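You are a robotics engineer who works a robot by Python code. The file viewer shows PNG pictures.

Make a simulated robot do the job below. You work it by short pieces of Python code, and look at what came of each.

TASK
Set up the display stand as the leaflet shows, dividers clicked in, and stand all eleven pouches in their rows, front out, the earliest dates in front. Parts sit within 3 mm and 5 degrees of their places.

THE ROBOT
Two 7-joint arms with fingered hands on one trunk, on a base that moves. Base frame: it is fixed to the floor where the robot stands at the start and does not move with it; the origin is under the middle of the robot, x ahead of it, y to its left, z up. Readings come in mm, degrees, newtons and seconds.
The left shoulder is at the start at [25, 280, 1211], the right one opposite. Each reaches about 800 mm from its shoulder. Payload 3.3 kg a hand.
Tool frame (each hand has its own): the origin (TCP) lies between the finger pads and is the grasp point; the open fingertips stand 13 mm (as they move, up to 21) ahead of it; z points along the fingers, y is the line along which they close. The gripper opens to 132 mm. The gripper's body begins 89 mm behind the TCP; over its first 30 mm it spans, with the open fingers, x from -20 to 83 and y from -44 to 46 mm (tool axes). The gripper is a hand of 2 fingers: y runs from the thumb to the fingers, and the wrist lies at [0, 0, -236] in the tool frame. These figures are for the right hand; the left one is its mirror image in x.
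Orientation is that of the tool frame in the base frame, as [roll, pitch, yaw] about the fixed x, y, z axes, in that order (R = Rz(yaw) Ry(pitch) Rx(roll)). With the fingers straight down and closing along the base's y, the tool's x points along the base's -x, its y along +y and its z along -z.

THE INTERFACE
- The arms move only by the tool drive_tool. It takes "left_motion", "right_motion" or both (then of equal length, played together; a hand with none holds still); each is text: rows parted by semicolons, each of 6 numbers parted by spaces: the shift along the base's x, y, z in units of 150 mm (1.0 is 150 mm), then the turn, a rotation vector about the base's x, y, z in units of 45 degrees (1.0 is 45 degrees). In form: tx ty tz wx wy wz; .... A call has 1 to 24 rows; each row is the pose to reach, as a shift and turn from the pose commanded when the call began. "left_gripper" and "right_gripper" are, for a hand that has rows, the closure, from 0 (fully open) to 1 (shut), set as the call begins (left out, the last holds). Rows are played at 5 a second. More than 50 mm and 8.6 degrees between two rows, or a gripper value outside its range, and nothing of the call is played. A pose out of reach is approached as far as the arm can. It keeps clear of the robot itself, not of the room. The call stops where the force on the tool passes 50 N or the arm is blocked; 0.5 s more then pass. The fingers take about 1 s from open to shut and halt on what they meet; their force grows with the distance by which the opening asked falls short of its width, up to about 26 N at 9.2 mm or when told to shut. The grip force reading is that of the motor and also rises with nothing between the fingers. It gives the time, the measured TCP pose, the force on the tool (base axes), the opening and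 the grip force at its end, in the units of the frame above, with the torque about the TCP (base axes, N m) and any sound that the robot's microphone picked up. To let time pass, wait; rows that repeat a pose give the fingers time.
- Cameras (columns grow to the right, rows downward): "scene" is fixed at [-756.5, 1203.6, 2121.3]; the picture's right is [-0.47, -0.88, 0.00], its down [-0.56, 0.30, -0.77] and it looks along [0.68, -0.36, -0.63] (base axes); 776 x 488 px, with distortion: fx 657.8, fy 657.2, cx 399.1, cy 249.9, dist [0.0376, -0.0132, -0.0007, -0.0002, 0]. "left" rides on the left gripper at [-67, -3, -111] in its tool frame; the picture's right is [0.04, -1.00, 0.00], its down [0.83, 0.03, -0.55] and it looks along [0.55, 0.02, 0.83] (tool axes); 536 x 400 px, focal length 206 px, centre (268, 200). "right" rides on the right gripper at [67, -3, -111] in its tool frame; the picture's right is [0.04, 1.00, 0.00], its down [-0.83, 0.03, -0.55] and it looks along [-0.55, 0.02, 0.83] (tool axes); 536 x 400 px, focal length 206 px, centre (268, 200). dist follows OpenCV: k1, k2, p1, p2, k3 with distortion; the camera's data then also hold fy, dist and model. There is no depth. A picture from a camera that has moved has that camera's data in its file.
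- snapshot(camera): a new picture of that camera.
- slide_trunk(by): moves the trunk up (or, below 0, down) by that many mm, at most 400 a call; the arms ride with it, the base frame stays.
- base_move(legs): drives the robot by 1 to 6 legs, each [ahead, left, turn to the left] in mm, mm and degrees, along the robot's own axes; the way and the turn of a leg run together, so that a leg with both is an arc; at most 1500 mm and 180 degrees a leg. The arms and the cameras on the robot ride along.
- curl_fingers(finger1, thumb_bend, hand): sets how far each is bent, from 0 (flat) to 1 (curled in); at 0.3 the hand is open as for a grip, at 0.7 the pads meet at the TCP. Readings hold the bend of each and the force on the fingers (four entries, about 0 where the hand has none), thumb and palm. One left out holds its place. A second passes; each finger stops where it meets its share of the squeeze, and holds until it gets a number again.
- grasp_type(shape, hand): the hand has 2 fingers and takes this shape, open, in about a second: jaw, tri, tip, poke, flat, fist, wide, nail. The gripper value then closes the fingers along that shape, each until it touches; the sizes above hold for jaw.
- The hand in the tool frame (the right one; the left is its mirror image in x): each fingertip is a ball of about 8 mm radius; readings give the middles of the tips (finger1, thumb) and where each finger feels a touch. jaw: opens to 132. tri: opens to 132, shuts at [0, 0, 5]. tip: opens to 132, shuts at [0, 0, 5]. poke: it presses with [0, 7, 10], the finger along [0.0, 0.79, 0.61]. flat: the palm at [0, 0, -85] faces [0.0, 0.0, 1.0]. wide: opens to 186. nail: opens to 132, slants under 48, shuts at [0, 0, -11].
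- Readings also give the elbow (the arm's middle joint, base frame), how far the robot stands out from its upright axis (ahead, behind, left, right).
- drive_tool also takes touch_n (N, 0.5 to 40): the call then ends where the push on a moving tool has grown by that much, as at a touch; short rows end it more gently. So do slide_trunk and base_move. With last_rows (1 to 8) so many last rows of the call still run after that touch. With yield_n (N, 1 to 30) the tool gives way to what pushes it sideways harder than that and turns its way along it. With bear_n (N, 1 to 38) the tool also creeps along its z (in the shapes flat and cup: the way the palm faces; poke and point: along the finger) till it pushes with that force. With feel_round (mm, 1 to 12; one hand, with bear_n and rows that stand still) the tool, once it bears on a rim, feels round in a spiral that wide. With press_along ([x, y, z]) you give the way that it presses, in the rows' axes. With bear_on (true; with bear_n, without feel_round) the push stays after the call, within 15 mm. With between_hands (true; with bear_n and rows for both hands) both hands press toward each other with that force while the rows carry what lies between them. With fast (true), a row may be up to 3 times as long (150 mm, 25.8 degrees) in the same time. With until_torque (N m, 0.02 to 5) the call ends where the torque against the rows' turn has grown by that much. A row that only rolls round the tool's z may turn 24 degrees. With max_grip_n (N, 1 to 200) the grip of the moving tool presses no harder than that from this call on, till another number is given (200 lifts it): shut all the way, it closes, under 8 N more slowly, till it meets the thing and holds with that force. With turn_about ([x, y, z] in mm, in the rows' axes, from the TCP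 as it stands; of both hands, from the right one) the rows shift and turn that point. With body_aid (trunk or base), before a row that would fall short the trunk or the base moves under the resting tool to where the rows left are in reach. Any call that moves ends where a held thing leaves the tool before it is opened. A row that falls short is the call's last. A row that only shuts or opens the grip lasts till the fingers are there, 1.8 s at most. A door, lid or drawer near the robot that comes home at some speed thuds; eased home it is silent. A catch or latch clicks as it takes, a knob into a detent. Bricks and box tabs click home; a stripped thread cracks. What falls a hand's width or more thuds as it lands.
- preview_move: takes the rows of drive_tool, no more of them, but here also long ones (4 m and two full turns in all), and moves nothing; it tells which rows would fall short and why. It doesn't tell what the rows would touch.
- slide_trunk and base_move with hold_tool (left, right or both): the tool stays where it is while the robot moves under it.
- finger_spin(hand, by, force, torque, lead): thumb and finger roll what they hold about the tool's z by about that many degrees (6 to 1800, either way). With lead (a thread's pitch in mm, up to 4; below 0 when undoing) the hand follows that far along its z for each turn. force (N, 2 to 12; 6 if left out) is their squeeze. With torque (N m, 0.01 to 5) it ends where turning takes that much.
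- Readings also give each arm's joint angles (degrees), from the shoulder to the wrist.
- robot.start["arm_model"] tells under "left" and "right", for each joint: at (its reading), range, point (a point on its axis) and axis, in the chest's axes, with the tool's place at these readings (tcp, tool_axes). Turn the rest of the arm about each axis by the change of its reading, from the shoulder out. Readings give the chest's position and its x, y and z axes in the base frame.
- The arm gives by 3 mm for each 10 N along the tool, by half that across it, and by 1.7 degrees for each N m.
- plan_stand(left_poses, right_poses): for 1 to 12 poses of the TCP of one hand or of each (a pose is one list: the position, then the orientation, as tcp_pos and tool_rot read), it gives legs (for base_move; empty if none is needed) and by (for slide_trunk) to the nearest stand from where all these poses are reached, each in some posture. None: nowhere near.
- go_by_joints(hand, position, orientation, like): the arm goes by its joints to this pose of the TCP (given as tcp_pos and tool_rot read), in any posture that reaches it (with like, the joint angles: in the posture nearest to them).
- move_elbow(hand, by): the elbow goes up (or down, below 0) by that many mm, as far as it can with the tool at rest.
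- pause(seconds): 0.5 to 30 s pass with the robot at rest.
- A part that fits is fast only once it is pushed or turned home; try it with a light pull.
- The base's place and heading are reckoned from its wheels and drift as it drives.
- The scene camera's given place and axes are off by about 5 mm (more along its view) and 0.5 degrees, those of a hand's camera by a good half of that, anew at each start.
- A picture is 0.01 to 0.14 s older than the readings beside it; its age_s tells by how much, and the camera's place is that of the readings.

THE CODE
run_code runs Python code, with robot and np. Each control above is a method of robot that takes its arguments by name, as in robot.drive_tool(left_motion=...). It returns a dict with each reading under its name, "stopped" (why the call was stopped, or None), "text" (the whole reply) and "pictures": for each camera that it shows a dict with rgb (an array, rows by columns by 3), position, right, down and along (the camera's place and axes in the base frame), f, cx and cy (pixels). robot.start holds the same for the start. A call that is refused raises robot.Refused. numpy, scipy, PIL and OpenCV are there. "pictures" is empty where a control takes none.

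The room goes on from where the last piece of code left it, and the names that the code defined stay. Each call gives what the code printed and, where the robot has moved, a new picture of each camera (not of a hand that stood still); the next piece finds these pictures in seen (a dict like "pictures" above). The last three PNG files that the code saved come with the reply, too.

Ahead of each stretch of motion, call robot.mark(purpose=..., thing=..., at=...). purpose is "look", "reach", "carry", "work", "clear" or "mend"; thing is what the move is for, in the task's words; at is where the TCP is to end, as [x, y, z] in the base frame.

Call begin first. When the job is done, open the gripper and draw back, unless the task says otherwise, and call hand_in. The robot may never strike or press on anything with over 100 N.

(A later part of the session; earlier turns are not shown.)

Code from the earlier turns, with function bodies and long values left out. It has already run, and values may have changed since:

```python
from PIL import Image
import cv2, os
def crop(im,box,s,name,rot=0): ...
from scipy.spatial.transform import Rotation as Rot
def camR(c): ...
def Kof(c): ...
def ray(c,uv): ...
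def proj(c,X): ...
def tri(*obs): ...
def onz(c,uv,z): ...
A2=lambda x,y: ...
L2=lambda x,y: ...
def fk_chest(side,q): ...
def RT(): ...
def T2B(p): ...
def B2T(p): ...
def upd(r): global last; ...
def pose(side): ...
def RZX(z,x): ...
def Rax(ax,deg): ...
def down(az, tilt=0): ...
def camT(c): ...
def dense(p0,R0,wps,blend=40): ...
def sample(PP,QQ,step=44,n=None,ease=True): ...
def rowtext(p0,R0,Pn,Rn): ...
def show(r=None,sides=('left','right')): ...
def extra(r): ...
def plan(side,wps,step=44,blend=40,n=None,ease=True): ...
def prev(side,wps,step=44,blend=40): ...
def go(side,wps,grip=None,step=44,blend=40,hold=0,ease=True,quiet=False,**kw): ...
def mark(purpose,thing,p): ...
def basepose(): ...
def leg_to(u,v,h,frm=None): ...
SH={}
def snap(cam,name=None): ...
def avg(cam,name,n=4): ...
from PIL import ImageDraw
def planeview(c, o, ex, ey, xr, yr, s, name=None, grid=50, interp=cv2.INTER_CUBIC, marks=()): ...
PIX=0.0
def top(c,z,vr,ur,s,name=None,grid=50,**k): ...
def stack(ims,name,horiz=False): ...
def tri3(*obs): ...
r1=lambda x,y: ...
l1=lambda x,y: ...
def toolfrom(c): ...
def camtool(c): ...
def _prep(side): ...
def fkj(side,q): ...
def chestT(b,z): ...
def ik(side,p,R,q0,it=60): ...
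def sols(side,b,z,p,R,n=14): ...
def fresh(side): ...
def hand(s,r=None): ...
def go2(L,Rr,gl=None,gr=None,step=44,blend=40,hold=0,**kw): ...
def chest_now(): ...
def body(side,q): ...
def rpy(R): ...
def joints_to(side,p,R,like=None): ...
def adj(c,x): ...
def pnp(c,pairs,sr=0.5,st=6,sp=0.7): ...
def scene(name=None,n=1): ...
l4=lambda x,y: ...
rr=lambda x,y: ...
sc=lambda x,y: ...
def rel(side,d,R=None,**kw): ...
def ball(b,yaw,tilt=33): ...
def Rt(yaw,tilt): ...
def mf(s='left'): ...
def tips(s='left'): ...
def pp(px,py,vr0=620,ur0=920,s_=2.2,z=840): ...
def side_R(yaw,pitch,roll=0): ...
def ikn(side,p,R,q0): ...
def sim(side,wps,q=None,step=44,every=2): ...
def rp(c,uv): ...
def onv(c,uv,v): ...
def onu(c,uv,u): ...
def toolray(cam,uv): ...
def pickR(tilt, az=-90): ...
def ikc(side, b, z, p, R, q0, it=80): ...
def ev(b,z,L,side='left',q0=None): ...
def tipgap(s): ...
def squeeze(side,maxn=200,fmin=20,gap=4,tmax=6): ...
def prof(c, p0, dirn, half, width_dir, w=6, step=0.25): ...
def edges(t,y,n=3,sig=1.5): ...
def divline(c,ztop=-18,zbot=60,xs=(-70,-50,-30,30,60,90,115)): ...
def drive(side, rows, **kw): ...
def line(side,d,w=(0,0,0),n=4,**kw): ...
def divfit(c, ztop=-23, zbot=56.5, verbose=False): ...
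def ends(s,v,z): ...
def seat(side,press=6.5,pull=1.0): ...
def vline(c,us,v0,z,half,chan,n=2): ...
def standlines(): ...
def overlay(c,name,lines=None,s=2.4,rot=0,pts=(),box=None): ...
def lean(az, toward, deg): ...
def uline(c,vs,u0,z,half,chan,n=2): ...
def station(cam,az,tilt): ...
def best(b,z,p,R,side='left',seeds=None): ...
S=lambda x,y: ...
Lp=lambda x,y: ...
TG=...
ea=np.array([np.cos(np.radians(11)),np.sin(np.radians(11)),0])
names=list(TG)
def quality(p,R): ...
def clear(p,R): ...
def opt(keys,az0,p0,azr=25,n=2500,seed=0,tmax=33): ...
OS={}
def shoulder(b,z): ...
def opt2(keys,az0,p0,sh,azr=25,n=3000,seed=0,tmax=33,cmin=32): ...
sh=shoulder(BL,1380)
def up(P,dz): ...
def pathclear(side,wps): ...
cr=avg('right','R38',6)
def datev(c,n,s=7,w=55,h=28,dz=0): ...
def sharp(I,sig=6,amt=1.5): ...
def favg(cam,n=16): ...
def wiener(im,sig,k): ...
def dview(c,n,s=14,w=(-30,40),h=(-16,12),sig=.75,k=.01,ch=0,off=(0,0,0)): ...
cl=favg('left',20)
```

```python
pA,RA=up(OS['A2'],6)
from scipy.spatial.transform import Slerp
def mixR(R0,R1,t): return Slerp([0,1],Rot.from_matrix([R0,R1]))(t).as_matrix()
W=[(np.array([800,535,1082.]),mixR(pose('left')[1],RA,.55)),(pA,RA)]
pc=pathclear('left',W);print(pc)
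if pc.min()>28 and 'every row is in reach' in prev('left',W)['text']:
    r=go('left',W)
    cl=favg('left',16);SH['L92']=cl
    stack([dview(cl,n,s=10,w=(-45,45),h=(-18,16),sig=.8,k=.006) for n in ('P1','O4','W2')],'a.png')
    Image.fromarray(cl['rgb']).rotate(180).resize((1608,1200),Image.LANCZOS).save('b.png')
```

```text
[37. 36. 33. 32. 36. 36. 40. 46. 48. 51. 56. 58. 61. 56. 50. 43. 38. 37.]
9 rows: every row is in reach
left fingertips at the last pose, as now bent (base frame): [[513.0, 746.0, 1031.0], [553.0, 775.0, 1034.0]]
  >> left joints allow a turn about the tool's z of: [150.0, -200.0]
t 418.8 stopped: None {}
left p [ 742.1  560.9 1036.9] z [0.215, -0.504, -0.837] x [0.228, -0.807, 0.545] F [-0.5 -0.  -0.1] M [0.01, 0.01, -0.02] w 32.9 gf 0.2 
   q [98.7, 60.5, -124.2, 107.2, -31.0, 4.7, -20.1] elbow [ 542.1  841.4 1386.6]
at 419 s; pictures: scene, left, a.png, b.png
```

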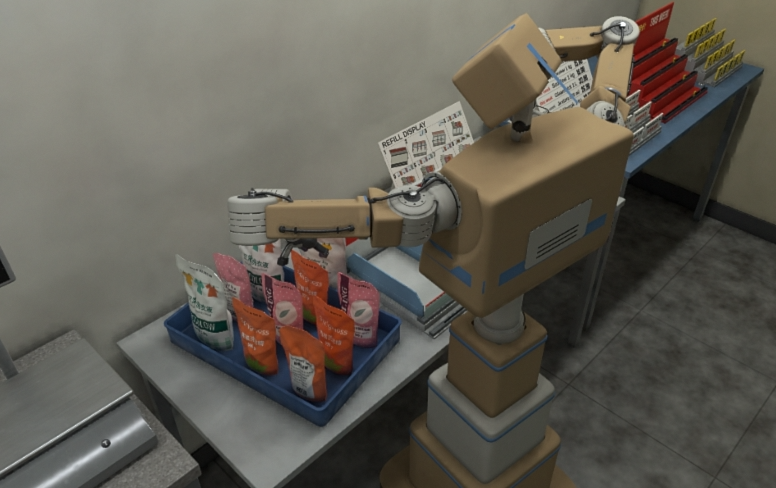

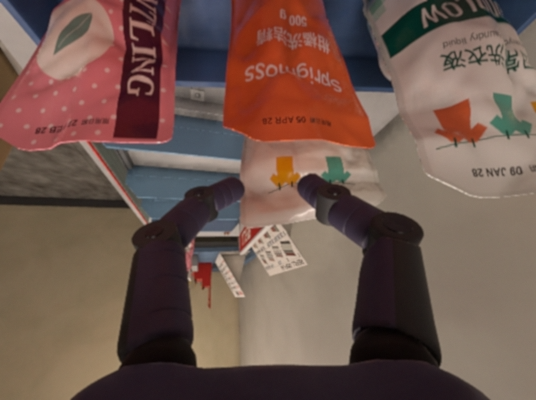

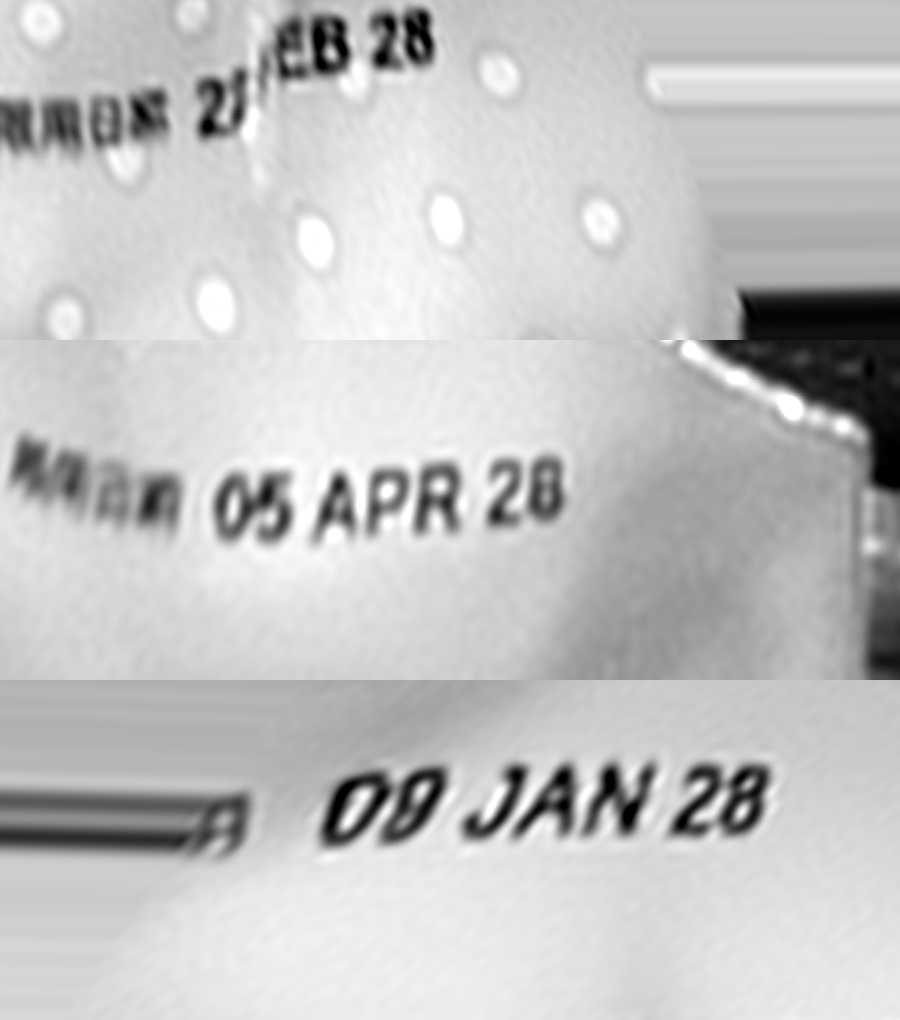

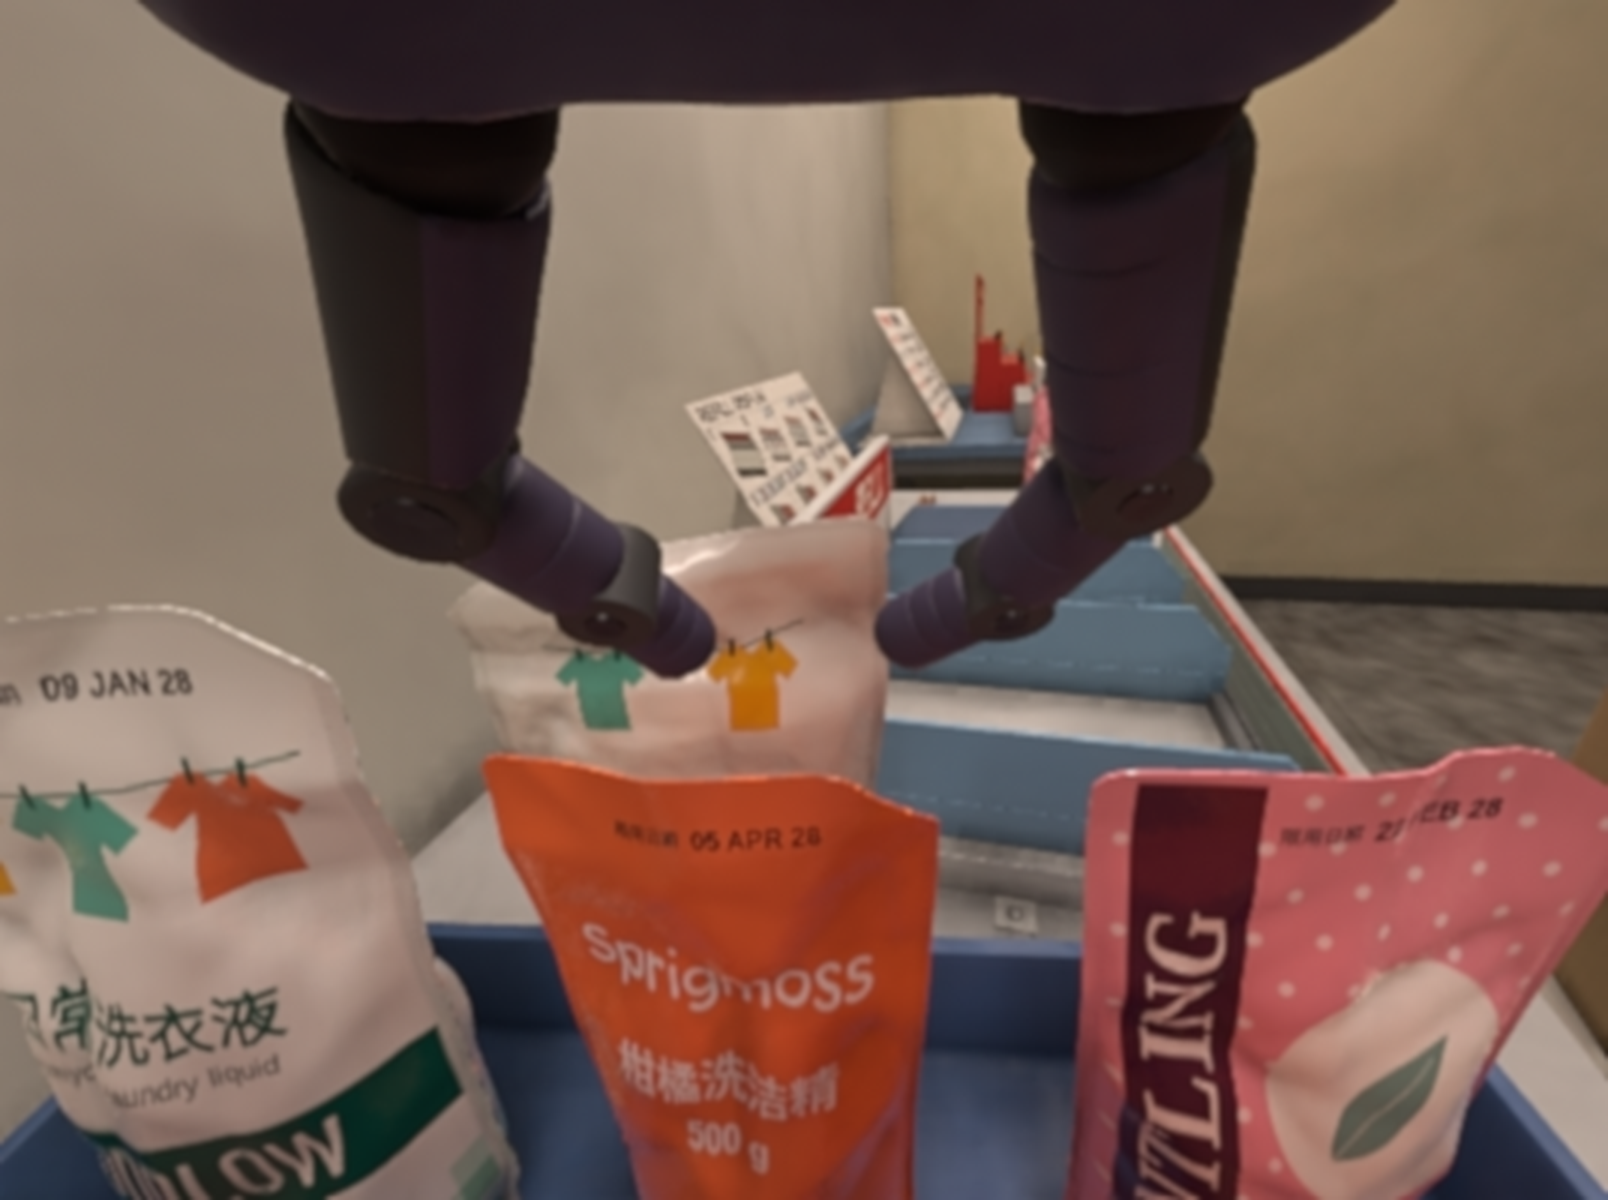

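```python
pB,RB=up(OS['B2'],6);pB=pB+[0,8,0]
W=[(pB,RB)]
pc=pathclear('left',W);print(pc,quality(pB,RB))
if pc.min()>28 and 'every row is in reach' in prev('left',W)['text']:
    r=go('left',W)
    cl=favg('left',16);SH['L93']=cl
    stack([dview(cl,n,s=10,w=(-45,45),h=(-22,14),sig=.8,k=.006) for n in ('P1','O3','P2')],'a.png')
    Image.fromarray(cl['rgb']).rotate(180).resize((1608,1200),Image.LANCZOS).save('b.png')
```

```text
[34. 41. 50.] [0.8 1.2 0.9 1.2 0.  0.  0.  0.  0. ]
2 rows: every row is in reach
left fingertips at the last pose, as now bent (base frame): [[454.0, 762.0, 1029.0], [496.0, 787.0, 1028.0]]
  >> left joints allow a turn about the tool's z of: [140.0, -200.0]
t 419.7 stopped: None {}
left p [ 690.6  592.6 1032.5] z [0.104, -0.535, -0.838] x [0.194, -0.816, 0.545] F [-1.6  0.4  0.8] M [0.01, -0.01, 0.0] w 32.9 gf 0.1 
   q [97.2, 69.0, -122.2, 110.0, -36.7, 11.2, -28.5] elbow [ 508.4  865.1 1382.5]
at 420 s; pictures: scene, left, a.png, b.png
```

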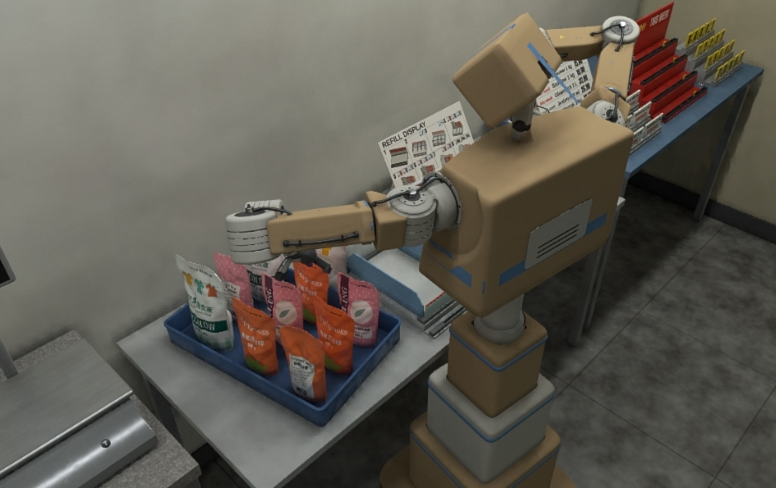

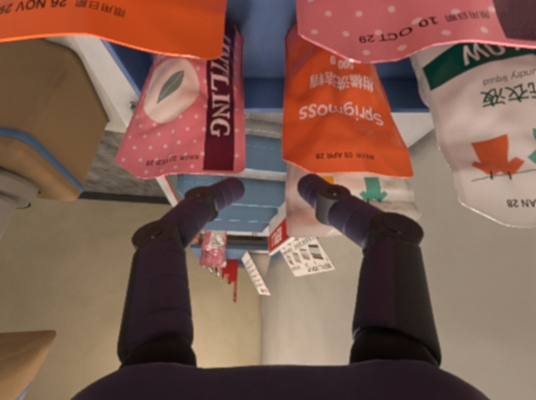

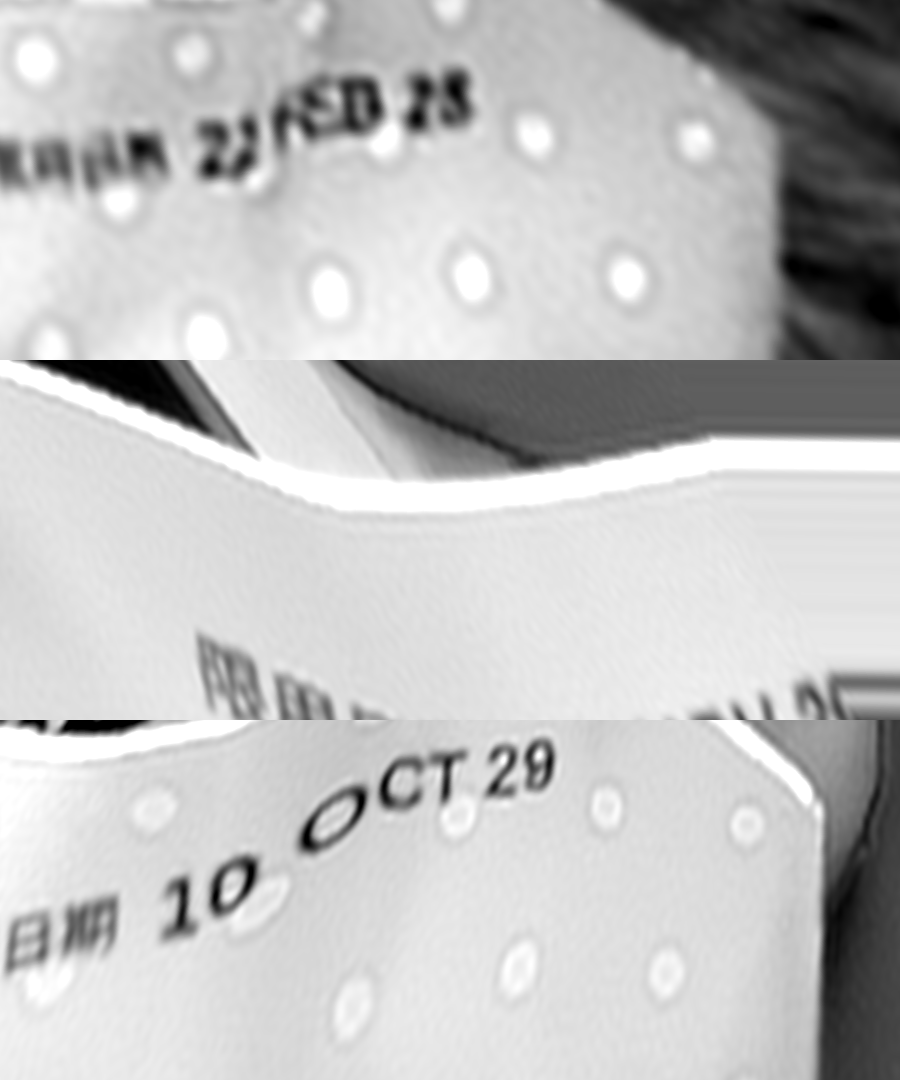

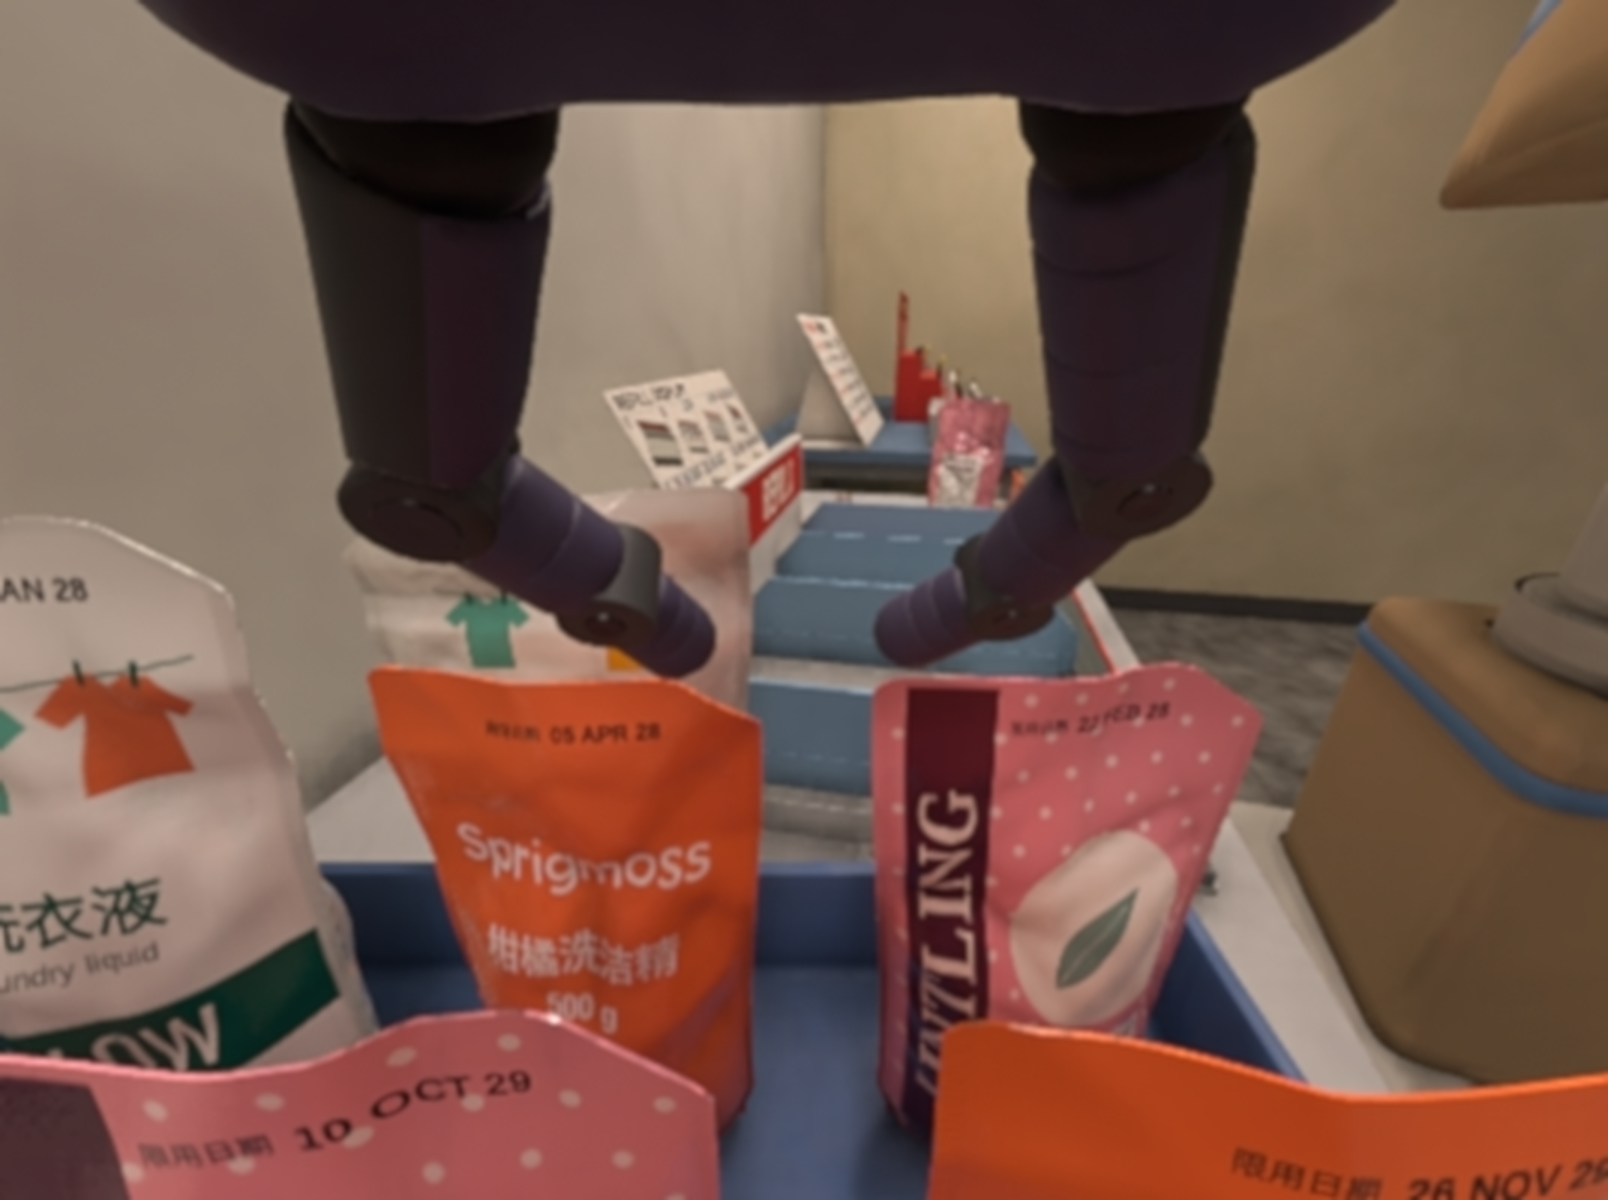

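```python
pC,RC=up(OS['C'],10);pC=pC+[-25,12,0]
W=[(pC,RC)]
pc=pathclear('left',W);print(pc,quality(pC,RC))
if pc.min()>28 and 'every row is in reach' in prev('left',W)['text']:
    r=go('left',W)
    cl=favg('left',16);SH['L94']=cl
    stack([dview(cl,n,s=10,w=(-45,45),h=(-20,16),sig=.8,k=.006) for n in ('O1','O3','W1')],'a.png')
    Image.fromarray(cl['rgb']).rotate(180).resize((1608,1200),Image.LANCZOS).save('b.png')
```

```text
[57. 53. 43. 38. 34. 38. 43. 43. 28. 21.] [0.7 0.  0.  0.9 1.2 0.  1.4 0.  0. ]
at 420 s; pictures: none, as the robot has not moved
```

```python
TG['O3']=((575,632,962),1,1.);TP=np.array([TG[n][0] for n in names],float)
pC,RC=opt2(['O1','W1','O3'],-70,(740,750,1060),sh,azr=20,cmin=40,n=3000)
W=[(pC,RC)]
pc=pathclear('left',W);print(pc,quality(pC,RC))
if pc.min()>28 and quality(pC,RC)[[4,6]].min()>.8 and 'every row is in reach' in prev('left',W)['text']:
    r=go('left',W)
    cl=favg('left',16);SH['L94']=cl
    stack([dview(cl,n,s=10,w=(-45,45),h=(-20,16),sig=.8,k=.006) for n in ('O1','O3','W1')],'a.png')
    Image.fromarray(cl['rgb']).rotate(180).resize((1608,1200),Image.LANCZOS).save('b.png')
```

```text
['O1', 'W1', 'O3'] [ 741.  724. 1040.  -69.  -18.   28.] [ 0.3 -0.5 -0.8] {'P1': 0.71, 'O3': 1.0, 'P2': 0.85, 'O1': 1.12, 'W1': 1.0} [  50. 1027.]
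[58. 51. 43. 36. 37. 40. 50. 56. 50.] [0.7 1.  0.  0.8 1.1 0.  1.  0.  0. ]
5 rows: every row is in reach
left fingertips at the last pose, as now bent (base frame): [[465.0, 900.0, 1034.0], [502.0, 932.0, 1039.0]]
  >> left joints allow a turn about the tool's z of: [130.0, -210.0]
t 421.3 stopped: None {}
left p [ 740.8  724.9 1041. ] z [0.296, -0.458, -0.838] x [0.269, -0.802, 0.533] F [-0.4  0.2 -0.4] M [-0.01, -0.02, 0.0] w 32.9 gf 0.0 
   q [98.6, 80.7, -120.0, 96.2, -40.0, 16.8, -42.1] elbow [ 456.8  894.  1376.8]
at 421 s; pictures: scene, left, a.png, b.png
```

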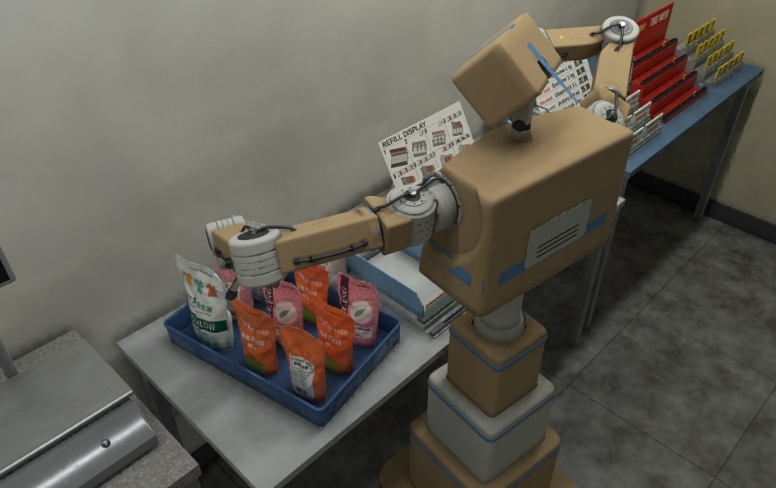

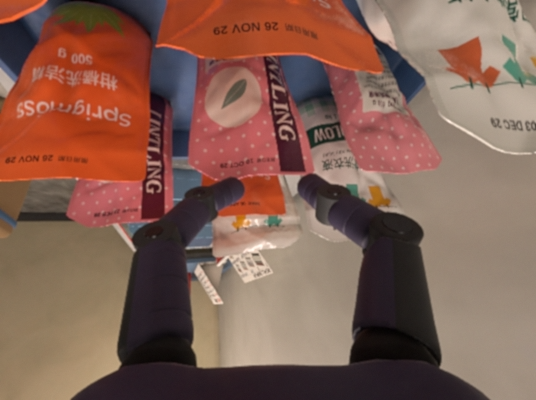

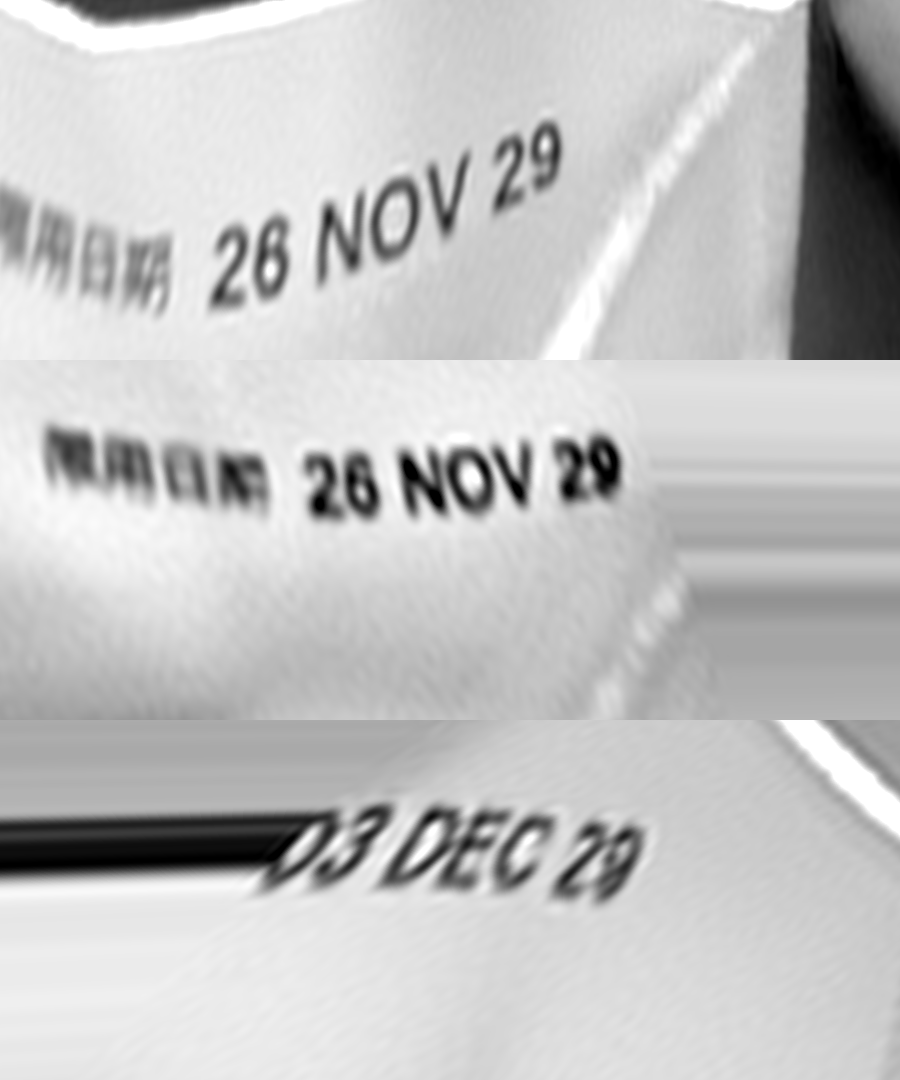

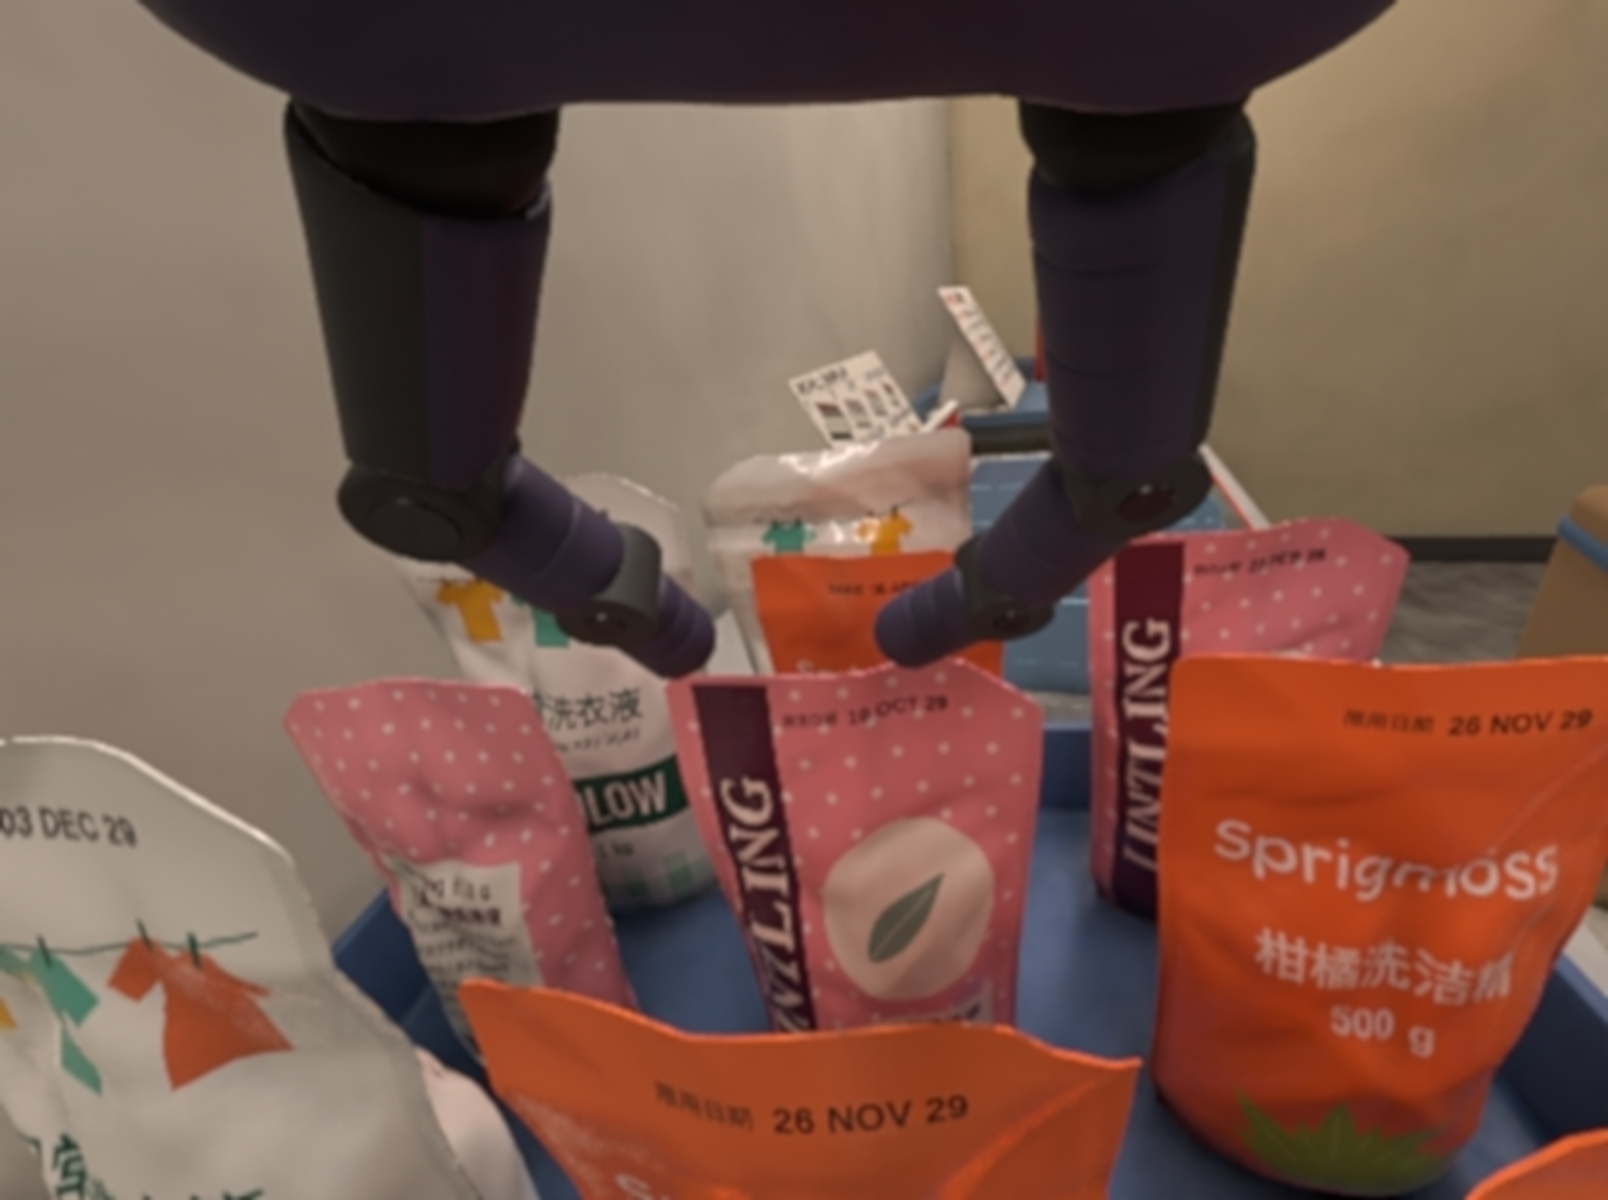

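```python
cr=SH['R37']
crop(cr['rgb'],(0,0,230,220),6,'a.png',rot=180)
for k in ['R%d'%i for i in range(39)]+['L%d'%i for i in range(0,12)]:
    c=SH[k];P=np.array([[905,-250,820.]]);q=proj(c,P)[0];dep=(P[0]-c['position'])@c['along']
    if dep>0 and 20<q[0]<516 and 10<q[1]<300: print(k,np.round(c['position']),np.round(q),round(dep))
```

```text
R0 [ 213.  -39. 1297.] [264. 288.] 798
R1 [ 498.  124. 1298.] [139. 222.] 616
R2 [ 781. -195. 1012.] [203.  19.] 172
R3 [ 716. -152. 1098.] [203. 132.] 319
R4 [ 654.  -35. 1027.] [146. 230.] 333
R5 [ 654.  -35. 1027.] [146. 230.] 333
R7 [ 558.  -41. 1028.] [183. 150.] 411
R8 [ 534. -249. 1084.] [269. 225.] 452
R9 [ 506. -258. 1064.] [271. 264.] 447
R10 [ 545. -282. 1053.] [283. 256.] 414
R11 [ 561. -287. 1046.] [286. 255.] 398
R12 [ 558. -249. 1063.] [267. 248.] 412
R13 [ 559. -255. 1088.] [269. 238.] 431
R14 [ 564. -259. 1203.] [267. 212.] 512
R15 [ 565. -259. 1203.] [267. 212.] 511
R16 [ 566. -259. 1263.] [268. 197.] 558
R17 [ 565. -260. 1263.] [268. 197.] 559
R18 [ 565. -259. 1263.] [268. 197.] 559
R19 [ 565. -259. 1263.] [268. 197.] 559
R20 [ 564. -259. 1263.] [268. 197.] 559
R21 [ 565. -259. 1263.] [268. 197.] 559
R22 [ 565. -260. 1263.] [268. 197.] 559
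R23 [ 565. -259. 1263.] [268. 197.] 559
R24 [ 565. -259. 1263.] [268. 197.] 559
R25 [ 565. -260. 1263.] [268. 197.] 559
R26 [ 565. -259. 1263.] [268. 197.] 559
R27 [ 565. -259. 1262.] [267. 197.] 558
R28 [ 293. -380. 1210.] [435. 234.] 568
R29 [ 293. -380. 1210.] [435. 235.] 568
R30 [ 293. -380. 1285.] [420. 216.] 627
R31 [ 709.  -51. 1285.] [127.  70.] 397
R32 [ 825. -445.  983.] [194. 259.] 242
R34 [ 827. -444.  972.] [195. 268.] 233
R37 [ 685.  -88. 1183.] [111.  80.] 328
R38 [ 476.  -57. 1272.] [204. 215.] 622
L4 [ 631.  403. 1187.] [ 98. 196.] 616
L5 [634. 413. 927.] [ 92. 214.] 551
L6 [633. 386. 914.] [ 90. 219.] 528
L9 [636. 475. 932.] [ 84. 207.] 583
L10 [635. 444. 905.] [ 83. 215.] 558
L11 [605. 441. 909.] [ 91. 186.] 575
at 421 s; pictures: a.png
```

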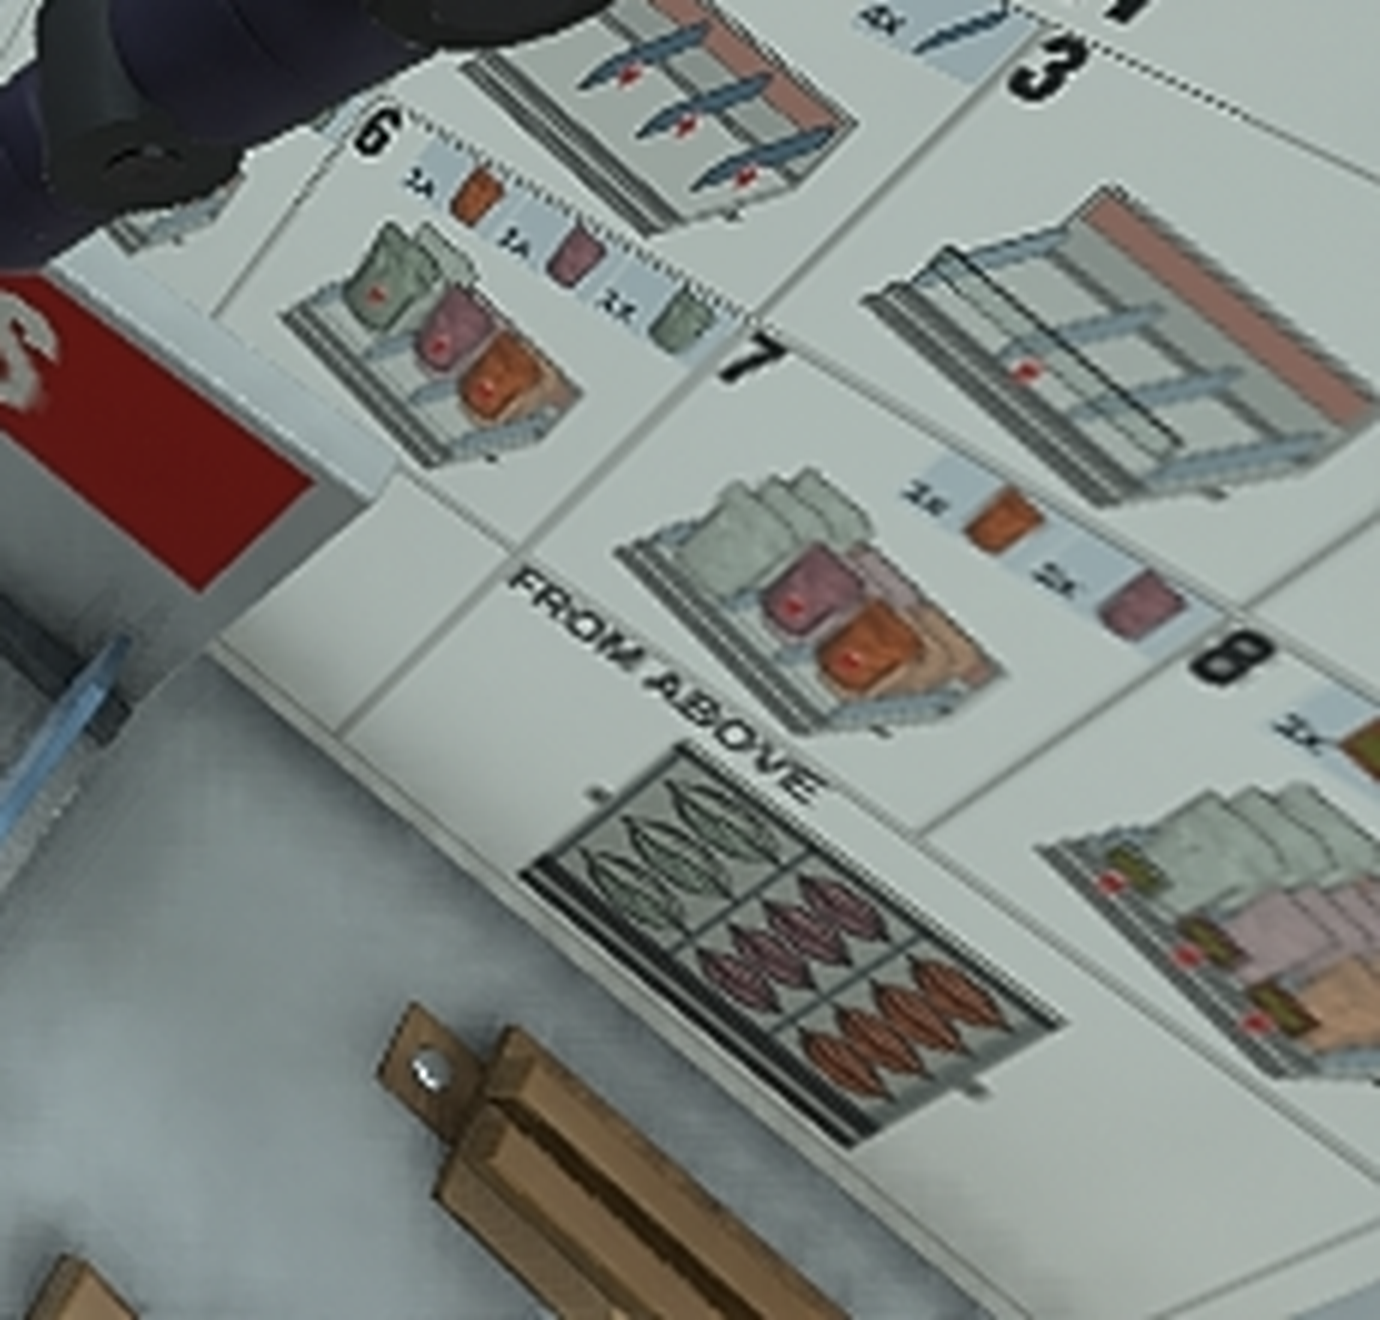

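```python
im=np.array(Image.open('a.png'))
src=np.float32([[682,745],[1068,1025],[853,1148],[522,877]])
s=2.5;dst=np.float32([[0,0],[487,0],[487,377],[0,377]])*s+60
H=cv2.getPerspectiveTransform(src,dst)
o=cv2.warpPerspective(im,H,(int(487*s+120),int(377*s+120)),flags=cv2.INTER_CUBIC)
I=Image.fromarray(o);D=ImageDraw.Draw(I,'RGBA')
for u in range(480,850,20):
    y=(847-u)*s+60;D.line([(0,y),(I.width,y)],fill=(0,255,255,50));D.text((2,y),str(u),fill=(255,0,0,255))
I.save('b.png')
crop(SH['R2']['rgb'],(60,0,400,200),4,'c.png',rot=180)
```

```text
at 421 s; pictures: b.png, c.png
```

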